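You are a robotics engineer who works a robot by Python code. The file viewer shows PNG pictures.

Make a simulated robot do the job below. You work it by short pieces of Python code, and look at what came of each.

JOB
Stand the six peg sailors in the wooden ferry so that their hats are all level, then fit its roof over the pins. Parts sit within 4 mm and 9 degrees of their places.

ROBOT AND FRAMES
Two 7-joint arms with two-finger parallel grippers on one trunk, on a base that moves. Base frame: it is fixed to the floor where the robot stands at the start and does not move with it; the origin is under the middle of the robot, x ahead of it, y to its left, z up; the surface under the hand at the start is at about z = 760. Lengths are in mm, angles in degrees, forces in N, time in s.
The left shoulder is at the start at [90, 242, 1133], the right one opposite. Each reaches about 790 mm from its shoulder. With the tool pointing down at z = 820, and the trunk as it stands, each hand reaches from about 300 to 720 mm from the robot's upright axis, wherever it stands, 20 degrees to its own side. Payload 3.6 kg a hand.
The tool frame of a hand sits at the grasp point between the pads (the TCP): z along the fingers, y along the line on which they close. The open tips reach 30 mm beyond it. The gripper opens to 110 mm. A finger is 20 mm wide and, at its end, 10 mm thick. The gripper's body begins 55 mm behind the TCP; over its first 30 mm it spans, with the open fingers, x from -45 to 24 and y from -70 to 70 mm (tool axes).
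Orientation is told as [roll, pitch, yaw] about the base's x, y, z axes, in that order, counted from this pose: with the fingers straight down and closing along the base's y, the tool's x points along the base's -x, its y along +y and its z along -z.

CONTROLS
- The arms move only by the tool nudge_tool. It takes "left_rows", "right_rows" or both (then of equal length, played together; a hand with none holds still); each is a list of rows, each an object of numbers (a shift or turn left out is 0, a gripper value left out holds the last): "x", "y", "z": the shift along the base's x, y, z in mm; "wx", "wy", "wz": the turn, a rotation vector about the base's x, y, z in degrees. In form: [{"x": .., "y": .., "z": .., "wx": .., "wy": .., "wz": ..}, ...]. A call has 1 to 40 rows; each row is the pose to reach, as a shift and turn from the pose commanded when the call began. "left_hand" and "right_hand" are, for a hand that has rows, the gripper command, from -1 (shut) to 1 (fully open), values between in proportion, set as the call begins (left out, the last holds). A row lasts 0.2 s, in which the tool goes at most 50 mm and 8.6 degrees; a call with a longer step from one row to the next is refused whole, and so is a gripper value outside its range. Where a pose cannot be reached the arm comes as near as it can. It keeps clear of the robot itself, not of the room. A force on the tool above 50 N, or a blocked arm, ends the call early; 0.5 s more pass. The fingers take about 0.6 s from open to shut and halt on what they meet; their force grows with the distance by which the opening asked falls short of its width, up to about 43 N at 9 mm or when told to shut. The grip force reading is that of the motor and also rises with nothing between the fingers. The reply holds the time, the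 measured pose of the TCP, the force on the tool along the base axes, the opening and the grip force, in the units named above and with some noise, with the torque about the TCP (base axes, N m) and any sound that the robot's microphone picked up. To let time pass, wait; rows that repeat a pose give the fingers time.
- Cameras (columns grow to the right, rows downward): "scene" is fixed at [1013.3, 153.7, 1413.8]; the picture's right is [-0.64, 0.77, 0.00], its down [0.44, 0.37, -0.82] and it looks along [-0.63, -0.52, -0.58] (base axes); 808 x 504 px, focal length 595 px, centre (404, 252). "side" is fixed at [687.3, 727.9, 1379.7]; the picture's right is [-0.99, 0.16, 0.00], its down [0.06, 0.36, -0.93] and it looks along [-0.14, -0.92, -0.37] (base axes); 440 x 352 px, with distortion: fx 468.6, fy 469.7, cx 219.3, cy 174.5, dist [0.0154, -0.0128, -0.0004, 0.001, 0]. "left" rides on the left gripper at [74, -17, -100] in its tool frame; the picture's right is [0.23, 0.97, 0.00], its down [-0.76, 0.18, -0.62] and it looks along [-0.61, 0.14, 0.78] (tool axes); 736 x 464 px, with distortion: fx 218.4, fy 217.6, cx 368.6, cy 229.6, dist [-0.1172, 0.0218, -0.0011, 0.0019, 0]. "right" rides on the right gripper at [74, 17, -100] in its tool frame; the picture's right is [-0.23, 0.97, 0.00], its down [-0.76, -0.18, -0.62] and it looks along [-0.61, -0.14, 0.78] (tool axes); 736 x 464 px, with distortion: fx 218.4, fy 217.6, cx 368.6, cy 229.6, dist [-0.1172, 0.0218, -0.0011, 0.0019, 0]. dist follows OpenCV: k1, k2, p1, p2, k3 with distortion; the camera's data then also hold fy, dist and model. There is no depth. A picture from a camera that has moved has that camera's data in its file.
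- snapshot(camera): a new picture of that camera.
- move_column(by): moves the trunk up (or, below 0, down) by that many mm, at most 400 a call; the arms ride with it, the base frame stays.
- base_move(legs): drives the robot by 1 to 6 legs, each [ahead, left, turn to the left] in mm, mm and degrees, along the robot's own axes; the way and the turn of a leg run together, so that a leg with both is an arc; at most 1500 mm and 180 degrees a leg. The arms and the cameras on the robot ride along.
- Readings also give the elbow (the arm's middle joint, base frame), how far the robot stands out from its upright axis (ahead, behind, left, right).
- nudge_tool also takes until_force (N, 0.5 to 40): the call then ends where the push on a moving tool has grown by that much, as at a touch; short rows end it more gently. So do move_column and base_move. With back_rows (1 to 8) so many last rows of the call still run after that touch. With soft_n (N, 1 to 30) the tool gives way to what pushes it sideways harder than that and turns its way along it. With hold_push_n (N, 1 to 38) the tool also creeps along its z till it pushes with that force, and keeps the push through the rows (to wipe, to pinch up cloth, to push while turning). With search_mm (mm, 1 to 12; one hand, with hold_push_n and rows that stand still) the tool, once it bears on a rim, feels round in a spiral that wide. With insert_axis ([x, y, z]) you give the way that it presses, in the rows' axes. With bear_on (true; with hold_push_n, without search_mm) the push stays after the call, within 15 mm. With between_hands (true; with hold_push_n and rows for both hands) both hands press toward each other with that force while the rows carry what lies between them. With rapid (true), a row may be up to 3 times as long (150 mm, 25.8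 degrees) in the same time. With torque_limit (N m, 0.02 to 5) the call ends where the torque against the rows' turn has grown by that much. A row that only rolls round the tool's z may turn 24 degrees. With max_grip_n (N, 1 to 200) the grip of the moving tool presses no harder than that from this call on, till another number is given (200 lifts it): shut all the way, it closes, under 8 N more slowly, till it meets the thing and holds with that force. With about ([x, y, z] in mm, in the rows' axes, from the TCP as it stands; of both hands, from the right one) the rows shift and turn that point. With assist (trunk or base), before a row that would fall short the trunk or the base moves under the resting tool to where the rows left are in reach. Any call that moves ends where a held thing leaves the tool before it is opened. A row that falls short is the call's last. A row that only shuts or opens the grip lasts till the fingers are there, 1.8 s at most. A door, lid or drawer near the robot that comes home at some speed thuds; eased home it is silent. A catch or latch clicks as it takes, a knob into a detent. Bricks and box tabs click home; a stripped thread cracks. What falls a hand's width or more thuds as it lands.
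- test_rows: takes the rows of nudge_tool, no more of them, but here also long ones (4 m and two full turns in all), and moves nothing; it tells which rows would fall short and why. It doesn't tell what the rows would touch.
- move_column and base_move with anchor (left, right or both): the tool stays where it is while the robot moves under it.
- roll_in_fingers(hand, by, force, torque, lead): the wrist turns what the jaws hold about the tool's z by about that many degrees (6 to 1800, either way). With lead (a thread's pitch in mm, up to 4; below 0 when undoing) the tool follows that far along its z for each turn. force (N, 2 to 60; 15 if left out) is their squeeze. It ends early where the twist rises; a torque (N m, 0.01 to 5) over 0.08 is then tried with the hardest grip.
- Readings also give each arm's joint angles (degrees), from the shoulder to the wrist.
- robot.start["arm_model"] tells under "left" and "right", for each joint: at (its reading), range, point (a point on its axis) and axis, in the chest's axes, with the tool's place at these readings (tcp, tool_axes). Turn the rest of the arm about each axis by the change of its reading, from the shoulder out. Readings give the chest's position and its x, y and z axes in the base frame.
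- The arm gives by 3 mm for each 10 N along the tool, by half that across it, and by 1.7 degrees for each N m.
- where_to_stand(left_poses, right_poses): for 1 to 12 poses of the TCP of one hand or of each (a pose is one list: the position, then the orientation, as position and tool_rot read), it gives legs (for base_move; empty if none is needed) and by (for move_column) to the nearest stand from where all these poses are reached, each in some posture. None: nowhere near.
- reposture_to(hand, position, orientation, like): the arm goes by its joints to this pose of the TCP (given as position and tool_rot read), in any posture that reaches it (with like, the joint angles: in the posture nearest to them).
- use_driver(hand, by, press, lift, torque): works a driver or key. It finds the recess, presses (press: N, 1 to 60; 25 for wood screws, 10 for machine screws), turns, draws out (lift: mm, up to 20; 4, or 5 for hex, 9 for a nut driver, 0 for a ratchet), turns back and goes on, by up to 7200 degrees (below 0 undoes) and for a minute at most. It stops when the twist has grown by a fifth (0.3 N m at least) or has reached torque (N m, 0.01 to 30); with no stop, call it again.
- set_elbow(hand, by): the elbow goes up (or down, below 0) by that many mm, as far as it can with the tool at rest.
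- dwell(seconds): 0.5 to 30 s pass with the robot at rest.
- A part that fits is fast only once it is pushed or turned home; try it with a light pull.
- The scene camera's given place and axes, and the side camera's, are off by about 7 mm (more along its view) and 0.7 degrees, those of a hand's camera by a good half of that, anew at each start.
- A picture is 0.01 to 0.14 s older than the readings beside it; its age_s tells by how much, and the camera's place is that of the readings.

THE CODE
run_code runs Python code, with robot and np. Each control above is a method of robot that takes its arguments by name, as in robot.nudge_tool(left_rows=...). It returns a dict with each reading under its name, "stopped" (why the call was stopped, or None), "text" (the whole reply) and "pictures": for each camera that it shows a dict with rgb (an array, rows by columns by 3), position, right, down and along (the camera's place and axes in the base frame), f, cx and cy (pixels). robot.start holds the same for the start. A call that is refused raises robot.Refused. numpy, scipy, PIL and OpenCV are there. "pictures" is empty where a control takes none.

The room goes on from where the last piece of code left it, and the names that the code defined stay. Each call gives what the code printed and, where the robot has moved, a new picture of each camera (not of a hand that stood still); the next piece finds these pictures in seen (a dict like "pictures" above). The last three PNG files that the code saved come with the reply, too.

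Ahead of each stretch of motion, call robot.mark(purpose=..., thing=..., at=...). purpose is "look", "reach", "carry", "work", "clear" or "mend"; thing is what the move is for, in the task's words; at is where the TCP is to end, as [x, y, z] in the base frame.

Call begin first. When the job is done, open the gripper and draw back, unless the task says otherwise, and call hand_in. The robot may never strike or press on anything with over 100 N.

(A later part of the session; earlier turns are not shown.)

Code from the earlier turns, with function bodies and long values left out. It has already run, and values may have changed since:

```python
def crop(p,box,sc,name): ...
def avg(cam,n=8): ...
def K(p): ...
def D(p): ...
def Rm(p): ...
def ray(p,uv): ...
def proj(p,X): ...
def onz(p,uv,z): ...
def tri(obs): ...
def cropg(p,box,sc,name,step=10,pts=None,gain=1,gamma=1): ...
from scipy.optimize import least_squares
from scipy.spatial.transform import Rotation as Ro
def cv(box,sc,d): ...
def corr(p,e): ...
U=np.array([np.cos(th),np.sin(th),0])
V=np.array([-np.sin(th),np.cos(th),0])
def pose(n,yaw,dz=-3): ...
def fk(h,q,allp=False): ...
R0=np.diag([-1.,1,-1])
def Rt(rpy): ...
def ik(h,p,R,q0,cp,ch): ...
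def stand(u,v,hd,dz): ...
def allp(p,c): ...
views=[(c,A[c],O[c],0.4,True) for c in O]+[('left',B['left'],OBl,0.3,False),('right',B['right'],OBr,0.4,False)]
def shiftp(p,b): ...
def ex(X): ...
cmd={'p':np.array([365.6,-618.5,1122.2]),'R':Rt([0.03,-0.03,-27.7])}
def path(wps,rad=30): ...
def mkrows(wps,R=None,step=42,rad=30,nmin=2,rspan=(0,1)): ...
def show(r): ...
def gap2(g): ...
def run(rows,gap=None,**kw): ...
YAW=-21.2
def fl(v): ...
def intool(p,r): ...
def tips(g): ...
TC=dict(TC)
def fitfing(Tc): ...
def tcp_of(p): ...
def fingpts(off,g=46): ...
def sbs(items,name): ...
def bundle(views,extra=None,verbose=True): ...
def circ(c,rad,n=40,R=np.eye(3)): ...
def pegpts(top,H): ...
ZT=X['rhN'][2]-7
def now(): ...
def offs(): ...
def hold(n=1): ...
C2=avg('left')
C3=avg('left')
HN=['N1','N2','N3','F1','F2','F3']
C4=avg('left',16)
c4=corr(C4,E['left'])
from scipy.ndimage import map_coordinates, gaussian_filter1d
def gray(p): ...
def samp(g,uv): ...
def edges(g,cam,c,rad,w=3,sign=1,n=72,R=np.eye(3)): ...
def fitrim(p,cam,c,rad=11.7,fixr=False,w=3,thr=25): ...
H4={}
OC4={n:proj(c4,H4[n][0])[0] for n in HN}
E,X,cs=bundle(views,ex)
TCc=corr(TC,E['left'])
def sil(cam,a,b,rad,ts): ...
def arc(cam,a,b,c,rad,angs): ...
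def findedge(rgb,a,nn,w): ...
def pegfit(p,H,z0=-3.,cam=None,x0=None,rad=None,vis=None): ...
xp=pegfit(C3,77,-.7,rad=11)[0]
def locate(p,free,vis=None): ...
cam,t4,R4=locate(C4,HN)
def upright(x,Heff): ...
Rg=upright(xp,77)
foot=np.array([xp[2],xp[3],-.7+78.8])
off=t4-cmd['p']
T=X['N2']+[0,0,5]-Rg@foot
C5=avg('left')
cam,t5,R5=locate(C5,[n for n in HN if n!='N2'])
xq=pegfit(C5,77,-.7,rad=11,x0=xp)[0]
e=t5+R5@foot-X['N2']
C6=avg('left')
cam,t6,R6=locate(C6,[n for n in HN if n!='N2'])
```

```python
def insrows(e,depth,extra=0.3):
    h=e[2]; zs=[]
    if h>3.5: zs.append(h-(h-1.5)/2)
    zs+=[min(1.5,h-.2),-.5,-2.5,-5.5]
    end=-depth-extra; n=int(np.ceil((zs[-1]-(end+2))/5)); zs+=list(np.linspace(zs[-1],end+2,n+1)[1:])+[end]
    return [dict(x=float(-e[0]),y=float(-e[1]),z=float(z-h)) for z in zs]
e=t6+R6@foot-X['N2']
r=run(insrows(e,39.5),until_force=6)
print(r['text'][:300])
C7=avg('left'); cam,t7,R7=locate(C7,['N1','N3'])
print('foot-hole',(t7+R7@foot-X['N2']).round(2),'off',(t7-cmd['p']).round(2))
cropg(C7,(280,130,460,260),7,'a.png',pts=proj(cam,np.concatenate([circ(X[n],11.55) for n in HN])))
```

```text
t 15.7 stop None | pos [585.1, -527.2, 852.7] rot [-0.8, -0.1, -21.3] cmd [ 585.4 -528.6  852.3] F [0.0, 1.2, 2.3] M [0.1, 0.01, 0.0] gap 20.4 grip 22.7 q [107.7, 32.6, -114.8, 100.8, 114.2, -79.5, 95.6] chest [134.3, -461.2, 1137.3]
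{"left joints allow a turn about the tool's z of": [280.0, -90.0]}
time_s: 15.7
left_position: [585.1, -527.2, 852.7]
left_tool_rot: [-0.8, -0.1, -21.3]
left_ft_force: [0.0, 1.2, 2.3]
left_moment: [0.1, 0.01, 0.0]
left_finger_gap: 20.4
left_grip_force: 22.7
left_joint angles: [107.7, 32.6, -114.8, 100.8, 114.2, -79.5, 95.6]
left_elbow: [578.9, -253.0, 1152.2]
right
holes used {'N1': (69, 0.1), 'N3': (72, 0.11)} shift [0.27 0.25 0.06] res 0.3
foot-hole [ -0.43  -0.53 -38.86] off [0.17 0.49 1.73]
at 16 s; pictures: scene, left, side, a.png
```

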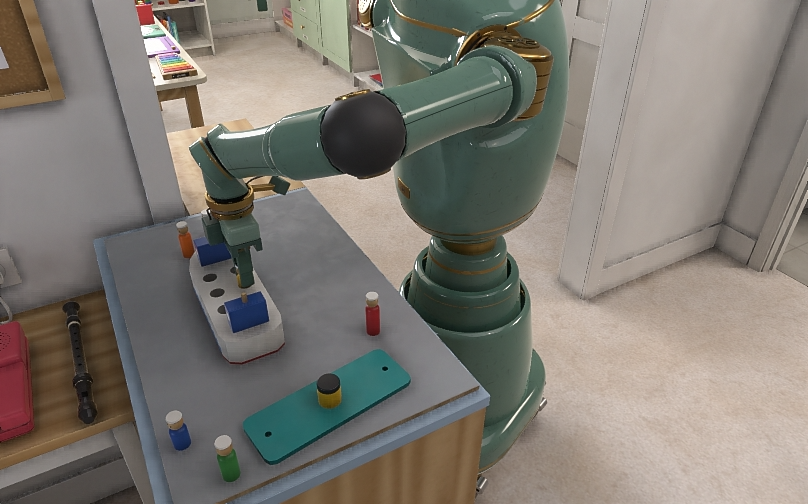

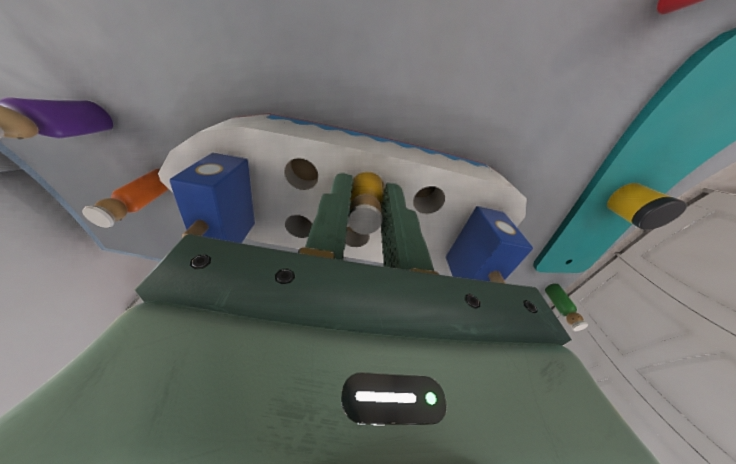

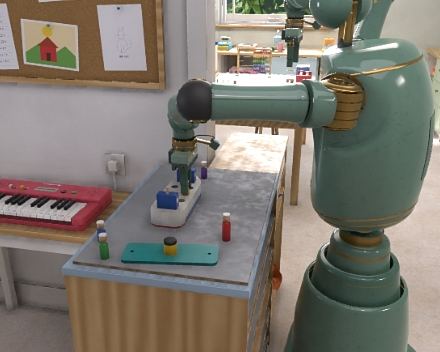

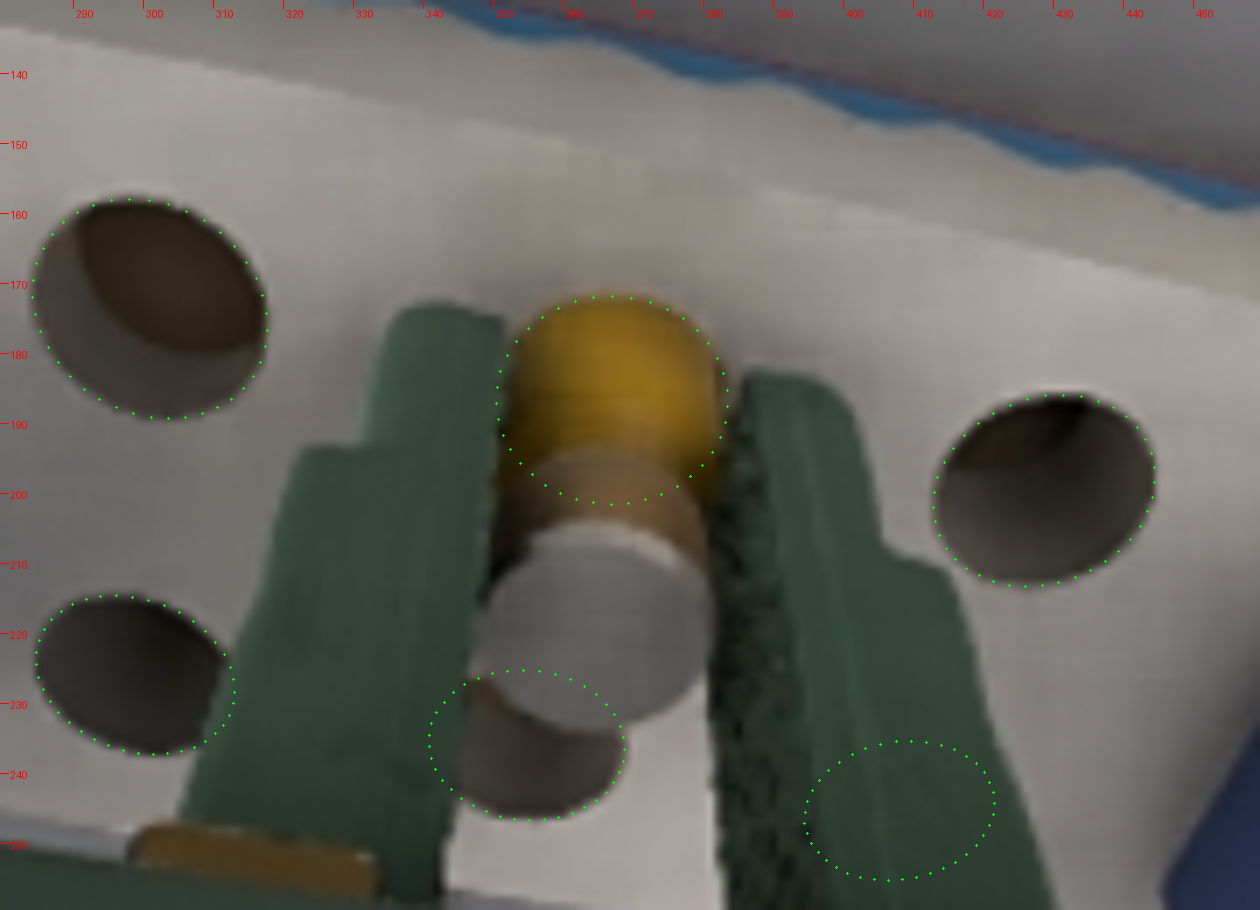

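```python
OFF=np.array([0.5,1.2,0.8])
def release(name):
    robot.mark(purpose='clear',thing=name+' peg sailor',at=fl(cmd['p']))
    return run(hold(1),gap=30)
def toabove(name,zt=935):
    robot.mark(purpose='reach',thing=name+' peg sailor',at=fl(X[name]+[0,0,-3.5]))
    p0=cmd['p'].copy(); T=X[name]+[0,0,44]-OFF
    rows=mkrows([[p0[0],p0[1],zt],[T[0],T[1],zt],T],Rt([0,0,YAW]),rad=[40,35])
    t=robot.test_rows(left_rows=rows)['text']; print(len(rows),t); assert 'every row' in t
    return run(rows)
def hatfit(p,cam,c):
    rgb=np.asarray(p['rgb'],float); c=np.array(c,float)
    for w in(4,2,1.5):
        Pn,N=arc(cam,c,c-[0,0,10],c,9.4,np.linspace(80,280,30)); uv=proj(cam,Pn); nn=proj(cam,Pn+.1*N)-uv; nn/=np.linalg.norm(nn,axis=1)[:,None]
        e,st=findedge(rgb,uv,nn,w); P=np.array([onz(cam,q,c[2])[:2] for q in e]); wt=np.clip(st/15,0,1)
        s=least_squares(lambda x:(np.linalg.norm(P-x,axis=1)-9.4)*wt,c[:2],loss='soft_l1',f_scale=.15); c[:2]=s.x
    return c,np.std(s.fun)
def lookpeg(name):
    p=avg('left'); cam=corr(p,E['left']); t,R=tcp_of(p); c,sd=hatfit(p,cam,X[name])
    print('hat',c.round(2),'vs map',(c-X[name]).round(2),'sd',round(sd,2),'hat-tcp',(c-t).round(2))
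    cropg(p,(310,130,430,240),7,'a.png',pts=proj(cam,np.r_[circ(c,9.4),circ([c[0],c[1],771.5],11)])); return c-t
r=release('yellow')
C8=avg('left'); cropg(C8,(280,130,460,260),5,'b.png')
r=toabove('orange'); d=lookpeg('orange')
```

```text
t 16.5 stop None | pos [584.4, -526.8, 851.8] rot [-0.7, -0.1, -21.3] cmd [ 585.4 -528.6  852.3] F [-0.2, -0.5, 0.5] M [0.0, -0.03, 0.04] gap 29.9 grip 0.0 q [107.5, 32.5, -114.9, 100.8, 114.0, -79.4, 95.6] chest [134.3, -461.3, 1137.2]
{'left_mean force': [0.24, 0.41, 1.08], 'right_mean force': [-0.18, -0.08, -0.06], "left joints allow a turn about the tool's z of": [280.0, -90.0]}
10 every row is in reach
t 18.9 stop None | pos [563.0, -737.7, 882.1] rot [0.1, 0.3, -21.3] cmd [ 565.4 -734.9  881.3] F [-0.5, 0.2, -0.5] M [0.01, -0.05, 0.02] gap 29.9 grip 0.0 q [102.8, -7.8, -108.4, 49.6, 130.9, -91.9, 89.2] chest [134.2, -461.5, 1137.3]
{"left joints allow a turn about the tool's z of": [270.0, -100.0]}
hat [ 566.77 -733.98  838.1 ] vs map [ 0.9  -0.24  0.  ] sd 0.04 hat-tcp [  2.98   0.9  -43.34]
at 19 s; pictures: scene, left, side, b.png, a.png
```

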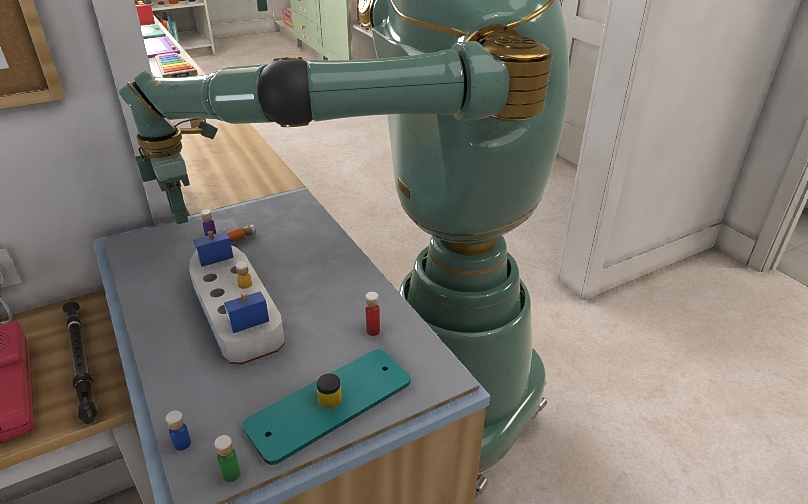

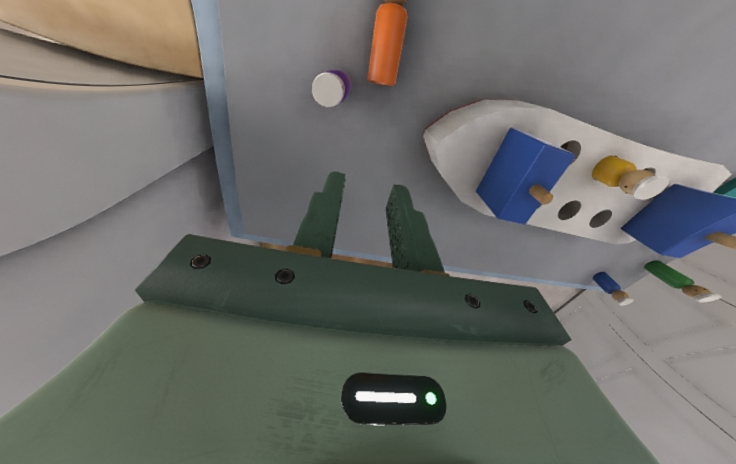

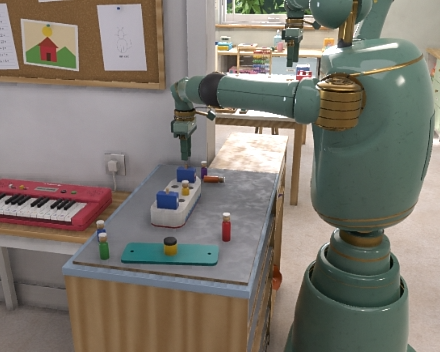

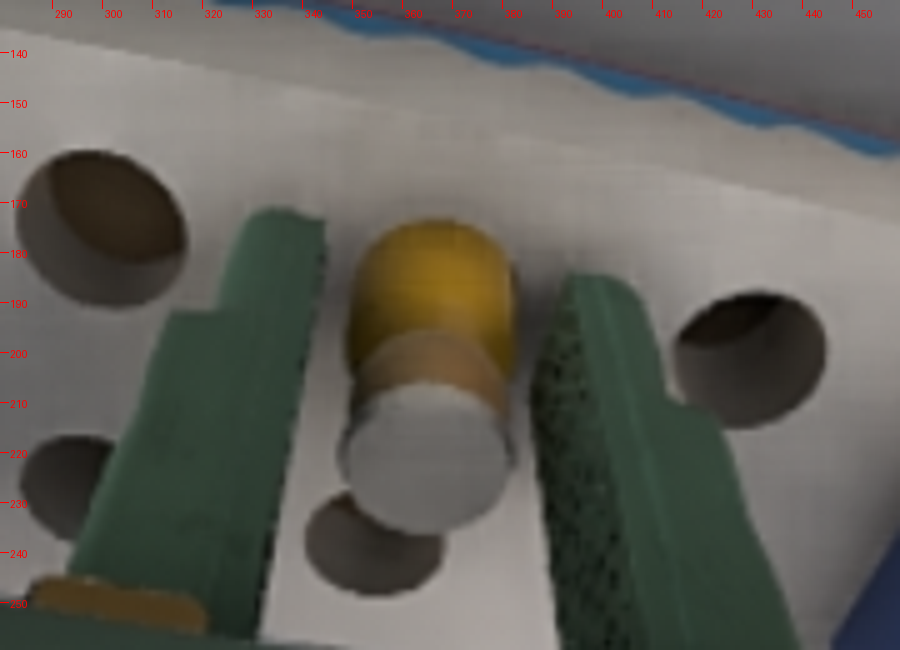

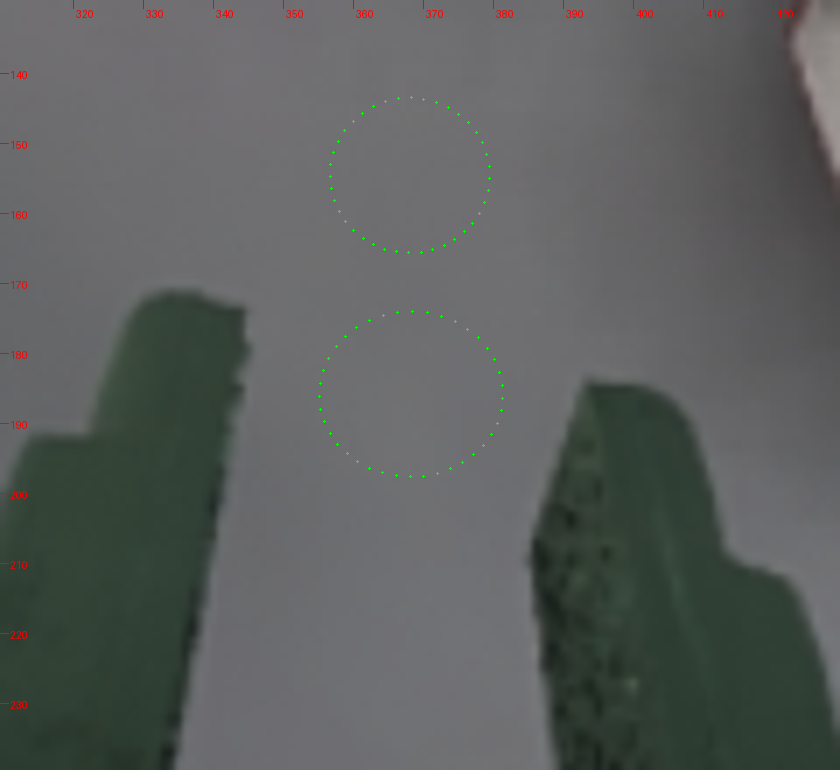

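```python
print(r['text'])
C9=avg('left'); sc2=avg('scene'); sd2=avg('side'); rt2=avg('right')
c9=corr(C9,E['left'])
cropg(C9,(290,0,690,260),4,'a.png',pts=allp(C9,'left'),step=20)
sbs([(sc2,(160,180,270,300),8,proj(cs[0],list(X.values()))),(sd2,(170,150,235,215),11,proj(cs[1],list(X.values())))],'b.png')
sbs([(rt2,(520,120,680,220),6,proj(cs[5],list(X.values()))),(C8,(0,80,200,260),3)],'c.png')
```

```text
time_s: 18.9
left_position: [563.0, -737.7, 882.1]
left_tool_rot: [0.1, 0.3, -21.3]
left_ft_force: [-0.5, 0.2, -0.5]
left_moment: [0.01, -0.05, 0.02]
left_finger_gap: 29.9
left_grip_force: 0.0
left_joint angles: [102.8, -7.8, -108.4, 49.6, 130.9, -91.9, 89.2]
left_elbow: [503.1, -460.1, 1128.9]
right_position: [132.1, -996.6, 1137.5]
right_tool_rot: [0.0, 0.0, -27.7]
right_ft_force: [0.5, -0.2, 0.3]
right_moment: [-0.02, 0.01, 0.01]
right_finger_gap: 110.1
right_grip_force: 0.1
right_joint angles: [33.3, 139.8, -22.1, 113.7, 164.0, -95.8, 28.8]
right_elbow: [-110.3, -841.5, 1356.0]
left joints allow a turn about the tool's z of: [270.0, -100.0]
trunk travel left (down, up): [-250.0, 513.0]
robot x, y, heading: [72.4, -425.3, -27.7]
stands out: [634.0, 323.0, 302.0, 544.0]
chest position: [134.2, -461.5, 1137.3]
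chest axes: [[0.8686, -0.4546, -0.1971], [0.4637, 0.886, 0.0003], [0.1745, -0.0917, 0.9804]]
at 19 s; pictures: a.png, b.png, c.png
```

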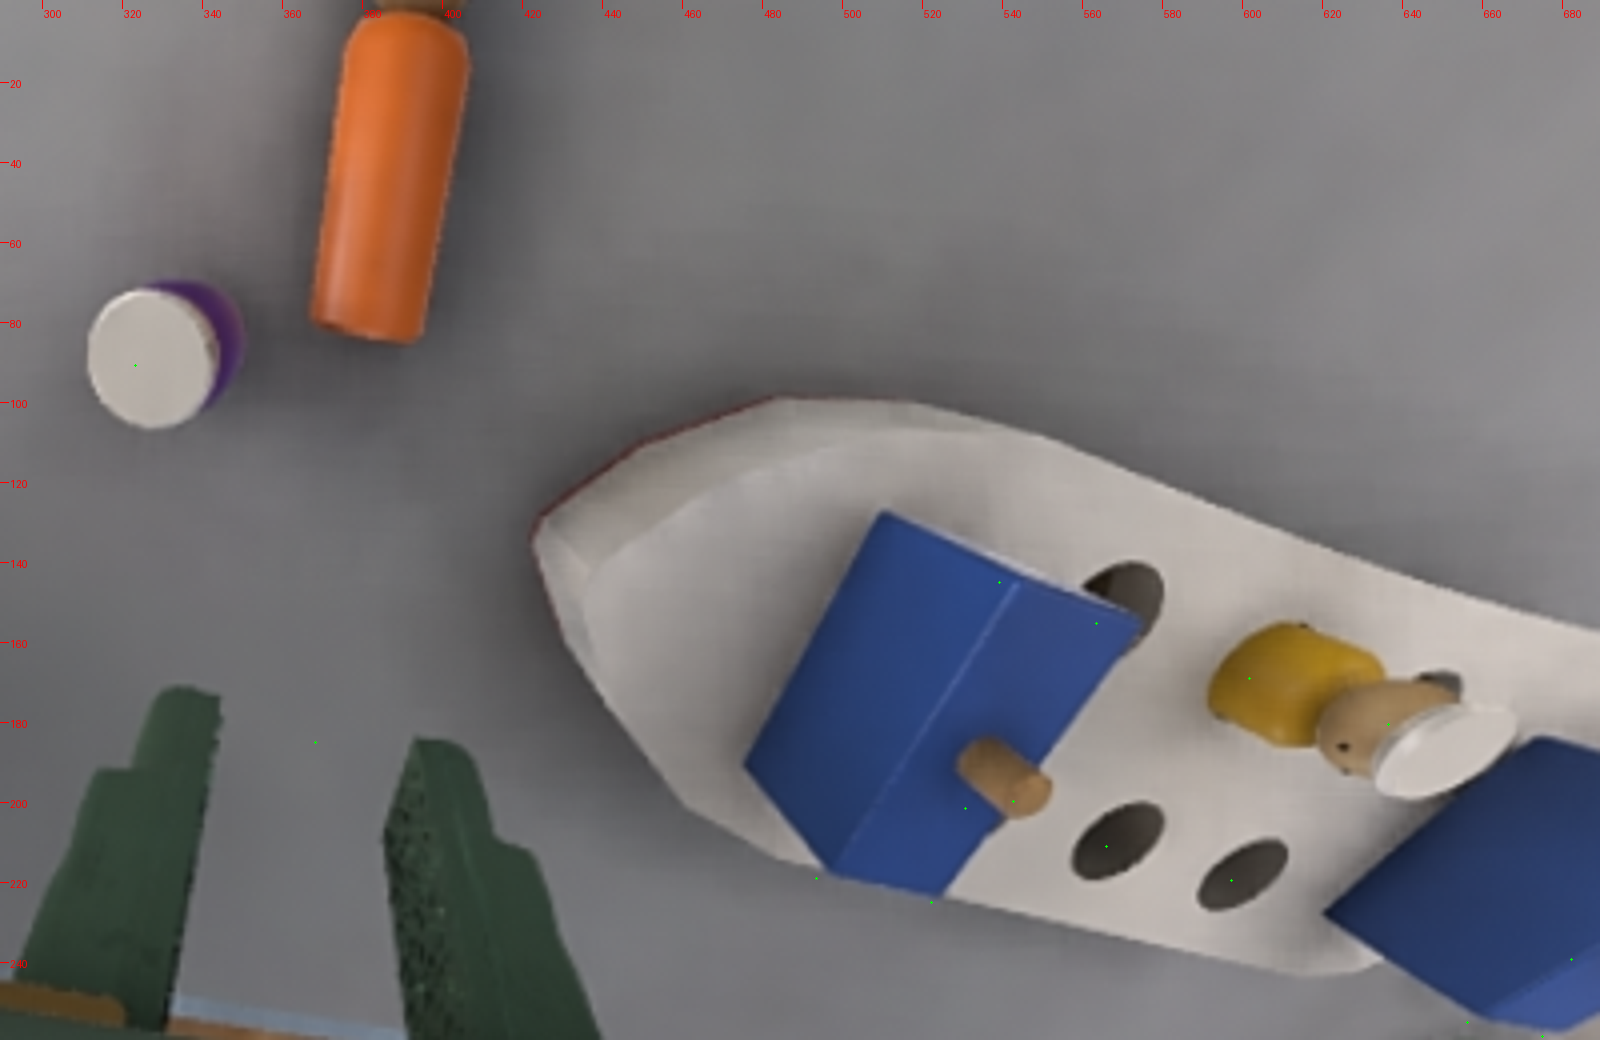

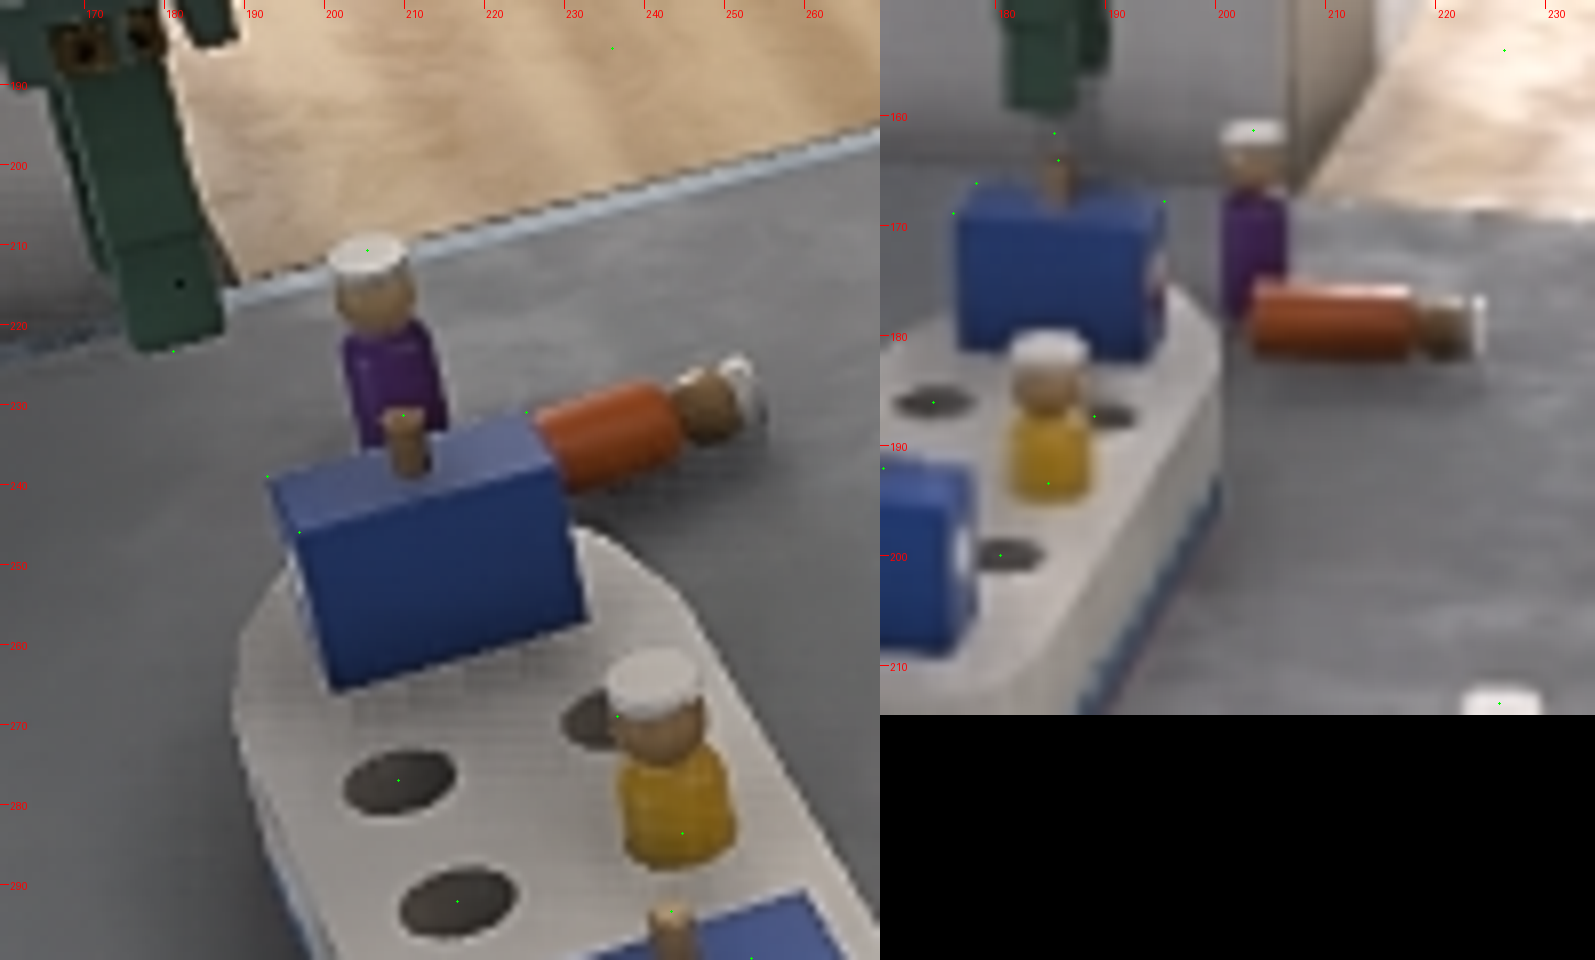

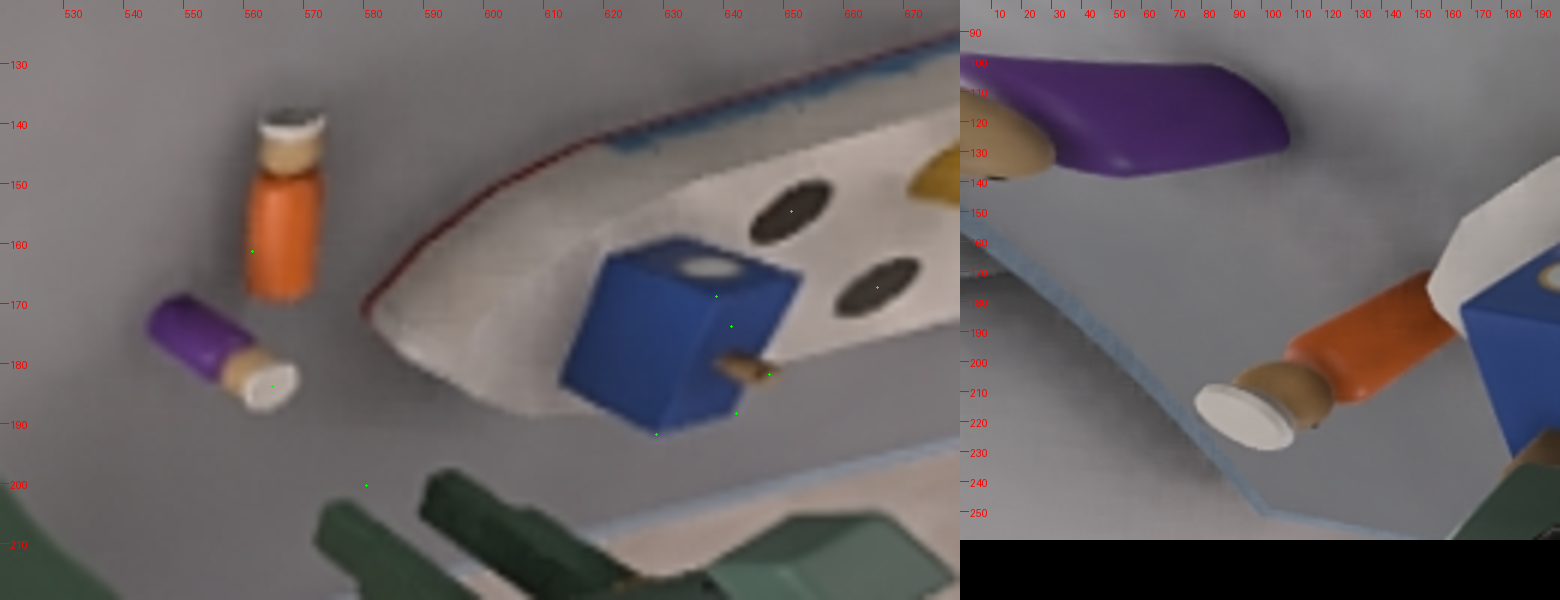

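```python
print({k:v.get('age_s') for k,v in r['pictures'].items()})
sbs([(r['pictures']['left'],(290,0,560,260),3),(C9,(290,0,560,260),3)],'a.png')
sbs([(r['pictures']['scene'],(160,150,270,270),6),(sc2,(160,150,270,270),6)],'b.png')
cam9,t9,R9=locate(C9,['F1','F2'])
print(t9,t9-cmd['p'])
ZT=769.7
f1=onz(cam9,cv((290,0),4,{0:(366,333)})[0],ZT+11); n1=onz(cam9,cv((290,0),4,{0:(413,12)})[0],ZT+11)
h1=onz(cs[5],cv((520,120),6,{0:(292,120)})[0],ZT+11); h2=onz(cs[0],cv((160,180),8,{0:(745,394)})[0],ZT+11)
for a in(f1,n1,h1,h2,X['purple'],X['F1']): print(a.round(1),round(a@U,1),round(a@V,1))
print(np.linalg.norm(h1-f1),np.degrees(np.arctan2(*(f1-h1)[[1,0]])),np.degrees(np.arctan2(*(f1-n1)[[1,0]])))
for uv in[(533,540),(640,443),(780,397),(905,400)]:
    a=onz(cam9,cv((290,0),4,{0:uv})[0],ZT); print('hull',round(a@U),round(a@V))
```

```text
{}
Traceback (most recent call last):
  File "code30", line 3, in <module>
    sbs([(r['pictures']['left'],(290,0,560,260),3),(C9,(290,0,560,260),3)],'a.png')
          ~~~~~~~~~~~~~^^^^^^^^
KeyError: 'left'
at 19 s; pictures: none, as the robot has not moved
```

```python
cam9,t9,R9=locate(C9,['F1','F2'])
print(t9,t9-cmd['p'])
ZT=769.7
f1=onz(cam9,cv((290,0),4,{0:(366,333)})[0],ZT+11); n1=onz(cam9,cv((290,0),4,{0:(413,12)})[0],ZT+11)
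h1=onz(cs[5],cv((520,120),6,{0:(292,120)})[0],ZT+11); h2=onz(cs[0],cv((160,180),8,{0:(745,394)})[0],ZT+11)
for a in(f1,n1,h1,h2,X['purple'],X['F1']): print(a.round(1),round(a@U,1),round(a@V,1))
print(np.linalg.norm(h1-f1),np.degrees(np.arctan2(*(f1-h1)[[1,0]])),np.degrees(np.arctan2(*(f1-n1)[[1,0]])))
for uv in[(533,540),(640,443),(780,397),(905,400)]:
    a=onz(cam9,cv((290,0),4,{0:uv})[0],ZT); print('hull',round(a@U),round(a@V))
for n in X: print(n,round(X[n]@U,1),round(X[n]@V,1),round(X[n][2],1))
cropg(sc2,(100,20,420,260),4,'a.png',step=20); cropg(sd2,(155,65,255,175),9,'b.png')
```

```text
holes used {'F2': (72, 0.13)} shift [ 0.98 -2.51 -0.05] res 0.5
[ 564.76758152 -737.38383871  881.39192807] [-0.60521623 -2.44787967  0.0872001 ]
[ 507.7 -717.6  780.7] 733.2 -484.8
[ 458.7 -703.9  780.7] 682.6 -489.8
[ 441.1 -698.3  780.7] 664.2 -491.0
[ 442.4 -697.5  780.7] 665.1 -489.7
[ 503.  -752.3  828.7] 741.5 -518.8
[ 613.6 -588.1  814.8] 785.0 -325.7
69.3525902153969 -16.154235008418247 -15.581567420196972
hull 766 -435
hull 740 -420
hull 722 -393
hull 714 -365
F1 785.0 -325.7 814.8
F2 784.9 -279.7 814.8
F3 784.8 -233.6 814.8
N1 739.0 -325.9 814.8
N2 738.8 -279.8 814.8
N3 738.6 -233.7 814.8
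bFb 789.7 -387.1 856.2
bFs 788.9 -361.7 856.9
bNb 734.7 -387.7 855.0
blue 897.3 -49.4 823.1
funnel 702.4 -20.1 811.7
green 854.3 26.2 833.3
orange 793.3 -478.8 838.1
pinB 761.7 -374.9 869.9
pinS 760.9 -184.5 870.2
purple 741.5 -518.8 828.7
red 584.8 -121.8 843.3
rhF 796.9 -4.6 776.7
rhN 609.2 -34.6 776.7
sFb 788.9 -196.7 856.4
sFs 788.5 -172.5 856.5
yellow 669.5 -552.0 848.5
at 19 s; pictures: a.png, b.png
```

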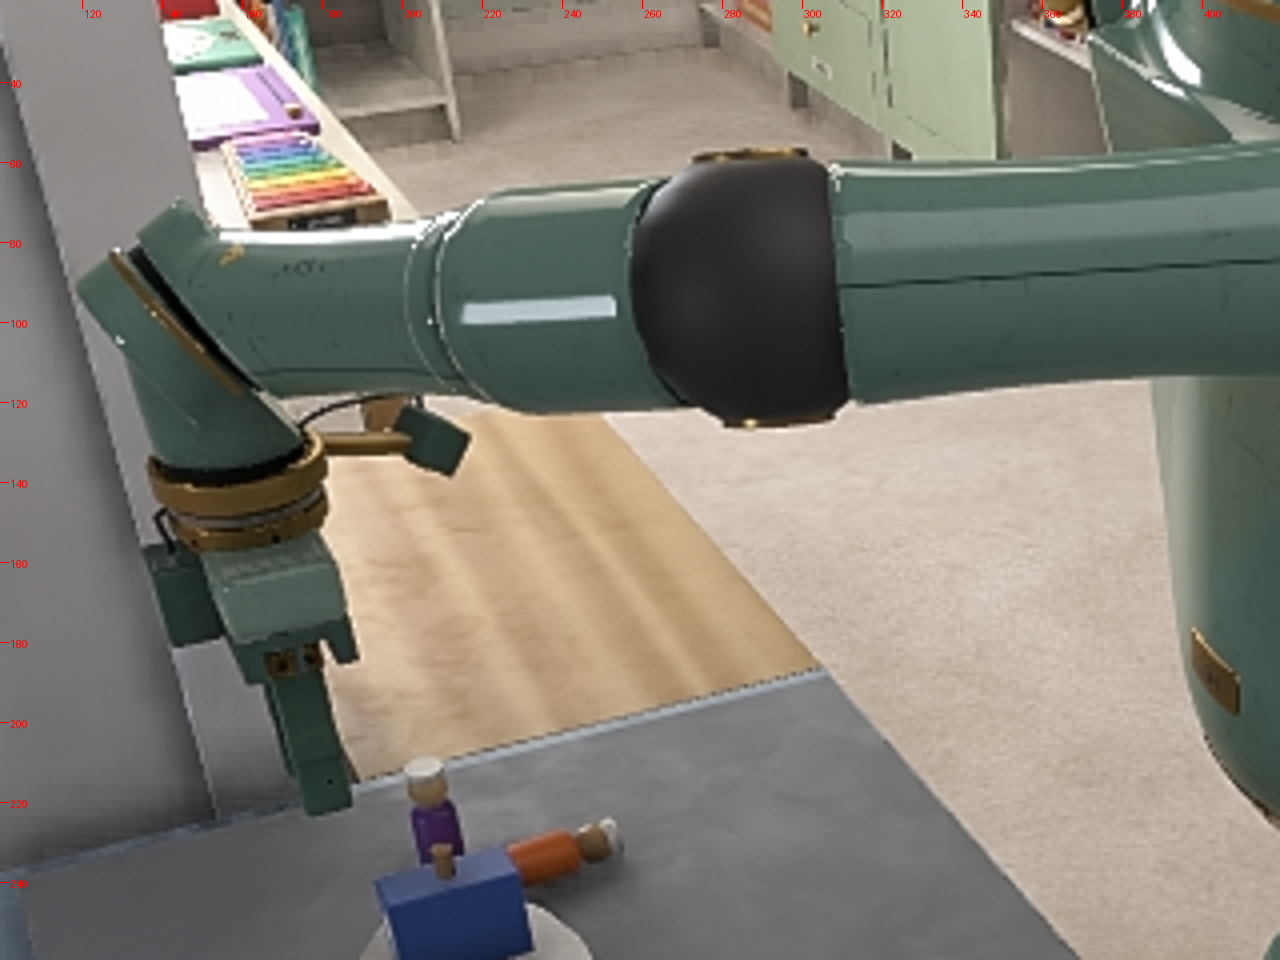

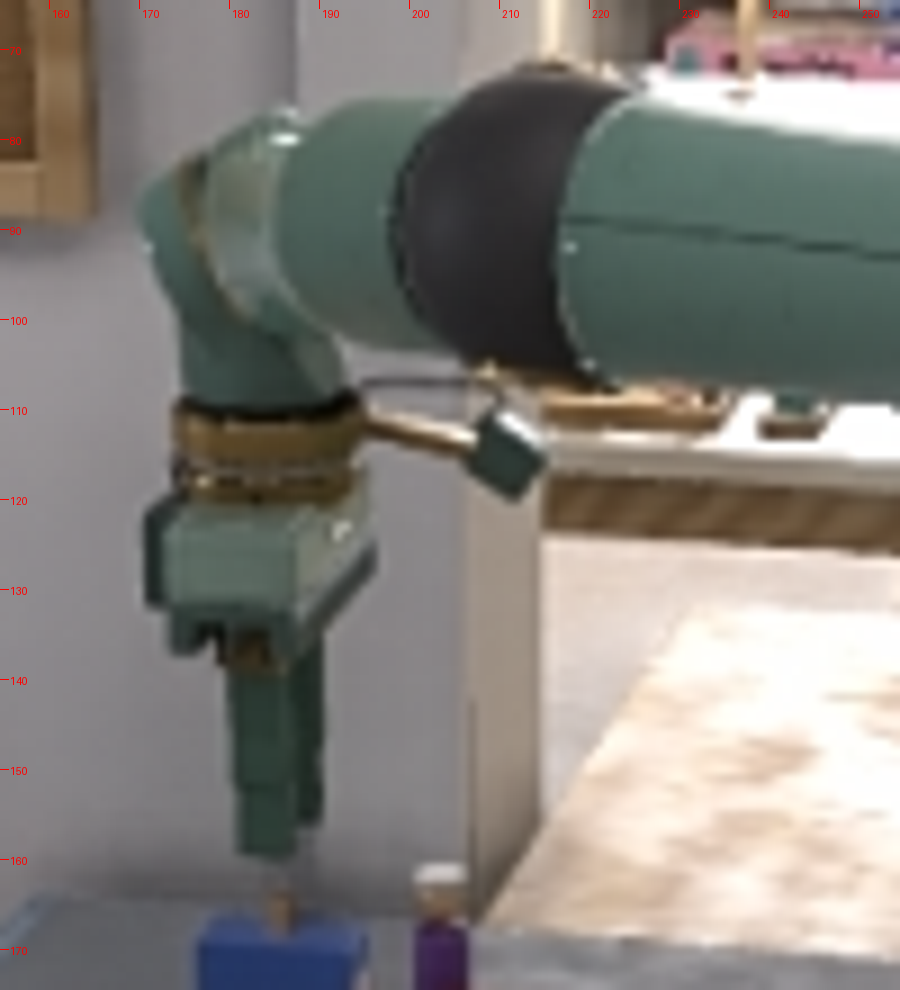

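```python
ax=(f1-(h1+h2)/2); ax/=np.linalg.norm(ax); yo=np.degrees(np.arctan2(ax[1],ax[0])); hat=f1-69*ax; print(yo,hat)
Rp=Rt([0,-45,yo]); tipc=hat+32*ax+[0,0,-1.0]; Tp=tipc-30*Rp[:,2]; print(Tp)
def row(p,R): return dict(zip(['x','y','z','wx','wy','wz'],[float(v) for v in np.r_[p-cmd['p'],np.degrees(Ro.from_matrix(R@cmd['R'].T).as_rotvec())]]))
footT=Rp.T@(f1-Tp)
cp=np.array(r['chest position']);ch=np.array(r['chest axes'])
for yw in [25,45,60]:
    Rq=Rt([0,45,yw]); Tq=X['F1']-[0,0,29.5]-Rq@footT
    seq=[(Tp+[0,0,90],Rp),(Tp+[0,0,40],Rp),(Tp,Rp),(Tp+[0,0,90],Rp),((Tp+Tq)/2+[0,0,150],Rt([0,0,(yo+yw)/2])),(Tq+[0,0,100],Rq),(Tq+[0,0,35],Rq),(Tq,Rq)]
    print(yw,Tq.round(),robot.test_rows(left_rows=[row(*s) for s in seq])['text'])
    q=np.array(r['left_joint angles'])
    for p,R in seq:
        q,e=ik('left',p,R,q,cp,ch); pts=[ch.T@a+cp for a in fk('left',q,True)[2]]; print('  ',q.round(),round(e,1),[(round(a@U),round(a@V),round(a[2])) for a in (pts[3],pts[5])])
```

```text
-16.635895219112154 [ 441.55550929 -697.84505891  780.7       ]
[ 451.89080729 -700.93319677  800.91320344]
25 [ 632. -580.  843.] every row is in reach
   [ 115.  -14. -121.  102.   91. -100.  166.] 0.0 [(618, -273, 1188), (541, -500, 1025)]
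   [ 108.  -16. -126.   97.   85.  -98.  167.] 0.0 [(618, -283, 1150), (541, -500, 975)]
   [ 102.  -17. -129.   93.   80.  -96.  167.] 0.0 [(615, -290, 1119), (541, -500, 935)]
   [ 114.  -14. -120.  102.   91. -101.  166.] 0.0 [(619, -273, 1186), (541, -500, 1025)]
   [ 112.   15.  -99.   87.  132. -101.  134.] 0.0 [(647, -127, 1187), (737, -400, 1162)]
   [  89.   24.  -75.   54.  161. -121.  126.] 0.1 [(639, -74, 1078), (892, -214, 1078)]
   [  83.   22.  -74.   48.  155. -117.  117.] 0.0 [(634, -87, 1047), (892, -214, 1013)]
   [  80.   19.  -74.   43.  152. -115.  112.] 0.0 [(631, -100, 1032), (892, -214, 978)]
45 [ 628. -574.  843.] every row is in reach
   [ 115.  -14. -121.  102.   91. -100.  166.] 0.0 [(618, -273, 1188), (541, -500, 1025)]
   [ 108.  -16. -126.   97.   85.  -98.  167.] 0.0 [(618, -283, 1150), (541, -500, 975)]
   [ 102.  -17. -129.   93.   80.  -96.  167.] 0.0 [(615, -290, 1119), (541, -500, 935)]
   [ 114.  -14. -120.  102.   91. -101.  166.] 0.0 [(619, -273, 1186), (541, -500, 1025)]
   [ 112.   15. -100.   88.  132. -101.  144.] 0.0 [(646, -124, 1188), (734, -398, 1162)]
   [ 91.  37. -84.  74. 152. -89. 129.] 0.0 [(618, -8, 1091), (847, -184, 1078)]
   [ 85.  35. -84.  70. 148. -85. 122.] 0.0 [(615, -17, 1059), (847, -184, 1013)]
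   [ 81.  33. -84.  66. 147. -84. 117.] 0.0 [(614, -26, 1042), (847, -184, 978)]
60 [ 624. -571.  843.] every row is in reach
   [ 115.  -14. -121.  102.   91. -100.  166.] 0.0 [(618, -273, 1188), (541, -500, 1025)]
   [ 108.  -16. -126.   97.   85.  -98.  167.] 0.0 [(618, -283, 1150), (541, -500, 975)]
   [ 102.  -17. -129.   93.   80.  -96.  167.] 0.0 [(615, -290, 1119), (541, -500, 935)]
   [ 114.  -14. -120.  102.   91. -101.  166.] 0.0 [(619, -273, 1186), (541, -500, 1025)]
   [ 114.   15. -101.   89.  133.  -99.  151.] 0.0 [(645, -123, 1194), (732, -398, 1162)]
   [ 93.  44. -88.  87. 142. -70. 138.] 0.0 [(600, 26, 1100), (809, -173, 1078)]
   [ 86.  43. -88.  84. 139. -65. 131.] 0.0 [(598, 18, 1068), (809, -173, 1013)]
   [ 82.  41. -88.  80. 138. -63. 126.] 0.0 [(597, 11, 1050), (809, -173, 978)]
at 19 s; pictures: scene, side
```

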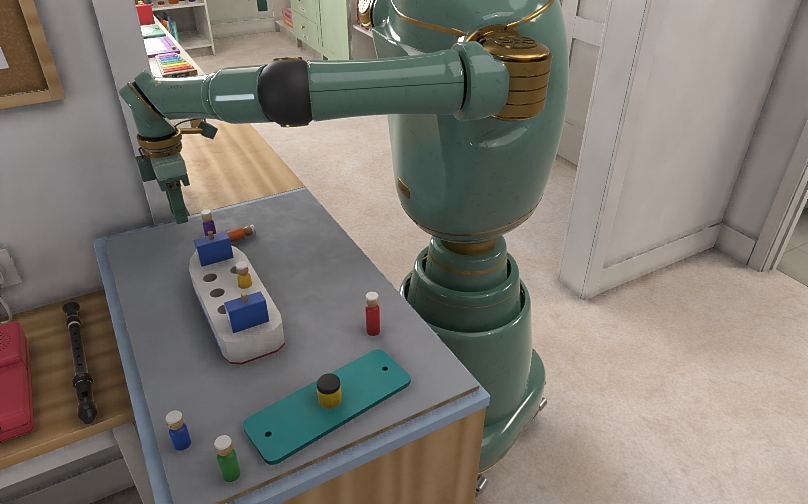

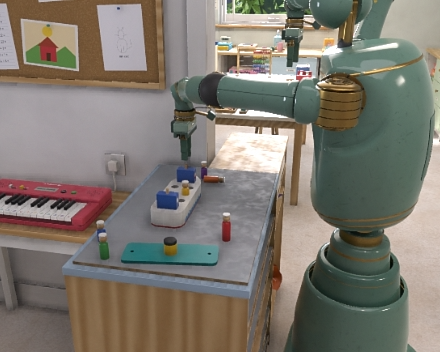

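```python
def mkrows(wps,R=None,step=36,rad=30,nmin=2,rspan=(0,1),rstep=7):
    pts=path([cmd['p']]+list(wps),rad); s=np.r_[0,np.cumsum(np.linalg.norm(np.diff(pts,axis=0),axis=1))]
    rv=np.zeros(3) if R is None else np.degrees(Ro.from_matrix(R@cmd['R'].T).as_rotvec())
    for n in range(nmin,41):
        k=np.arange(n); w=np.minimum(1,np.minimum((k+.8)/3.5,(n-k-.4)/4.5)); f=np.cumsum(w)/w.sum()
        g=np.clip((f-rspan[0])/(rspan[1]-rspan[0]),0,1)
        if np.diff(np.r_[0,f]).max()*s[-1]<=step and np.diff(np.r_[0,g]).max()*np.linalg.norm(rv)<=rstep: break
    rows=[]
    for fi,gi in zip(f,g):
        p=np.array([np.interp(fi*s[-1],s,pts[:,j]) for j in range(3)])-cmd['p']
        rows.append(dict(zip(['x','y','z','wx','wy','wz'],[float(v) for v in np.r_[p,rv*gi]])))
    return rows
def poses(rows): return [(cmd['p']+[w.get(k,0) for k in 'xyz'],Ro.from_rotvec(np.radians([w.get(k,0) for k in['wx','wy','wz']])).as_matrix()@cmd['R']) for w in rows]
def uvz(a): return (round(a@U),round(a@V),round(a[2]))
TILT=42
Rp=Rt([0,-TILT,yo]); tipc=hat+31*ax+[0,0,-0.5]; Tp=tipc-30*Rp[:,2]
p0=cmd['p']
rows=mkrows([p0-25*U+[0,0,18],np.r_[Tp[:2],895],Tp+[0,0,42]],Rp,step=24,rad=[20,40],rstep=6,rspan=(0,.9))
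print([uvz(p+30*R[:,2]) for p,R in poses(rows)])
t=robot.test_rows(left_rows=rows)['text']; print(t); assert 'every row' in t
robot.mark(purpose='mend',thing='fallen orange peg sailor',at=fl(Tp))
r=run(rows,gap=42)
C10=avg('left'); c10=corr(C10,E['left'])
def cyl(a,b,rad):
    ax=(b-a)/np.linalg.norm(b-a); e=np.cross(ax,[0.1,0.3,1]); e/=np.linalg.norm(e); R=np.c_[e,np.cross(ax,e),ax]
    return np.r_[circ(a,9.4,R=R),circ(b,rad,R=R)]
cropg(C10,(300,90,450,260),7,'a.png',pts=proj(c10,np.r_[cyl(hat,f1,11),circ(X['purple'],9.4)]))
```

```text
[(790, -480, 854), (784, -480, 860), (773, -480, 866), (757, -482, 869), (741, -483, 869), (725, -485, 869), (709, -487, 866), (698, -488, 855), (696, -488, 842), (695, -488, 831), (695, -488, 825), (695, -488, 822)]
every row is in reach
t 22.0 stop None | pos [450.6, -700.1, 845.8] rot [0.0, -41.9, -16.7] cmd [ 452.  -701.   844.5] F [0.3, -0.1, 1.0] M [-0.01, 0.0, -0.02] gap 41.8 grip 0.0 q [109.2, -14.5, -124.4, 98.2, 86.3, -95.4, 164.0] chest [133.8, -461.8, 1137.3]
{"left joints allow a turn about the tool's z of": [330.0, -10.0]}
at 22 s; pictures: scene, left, side, a.png
```

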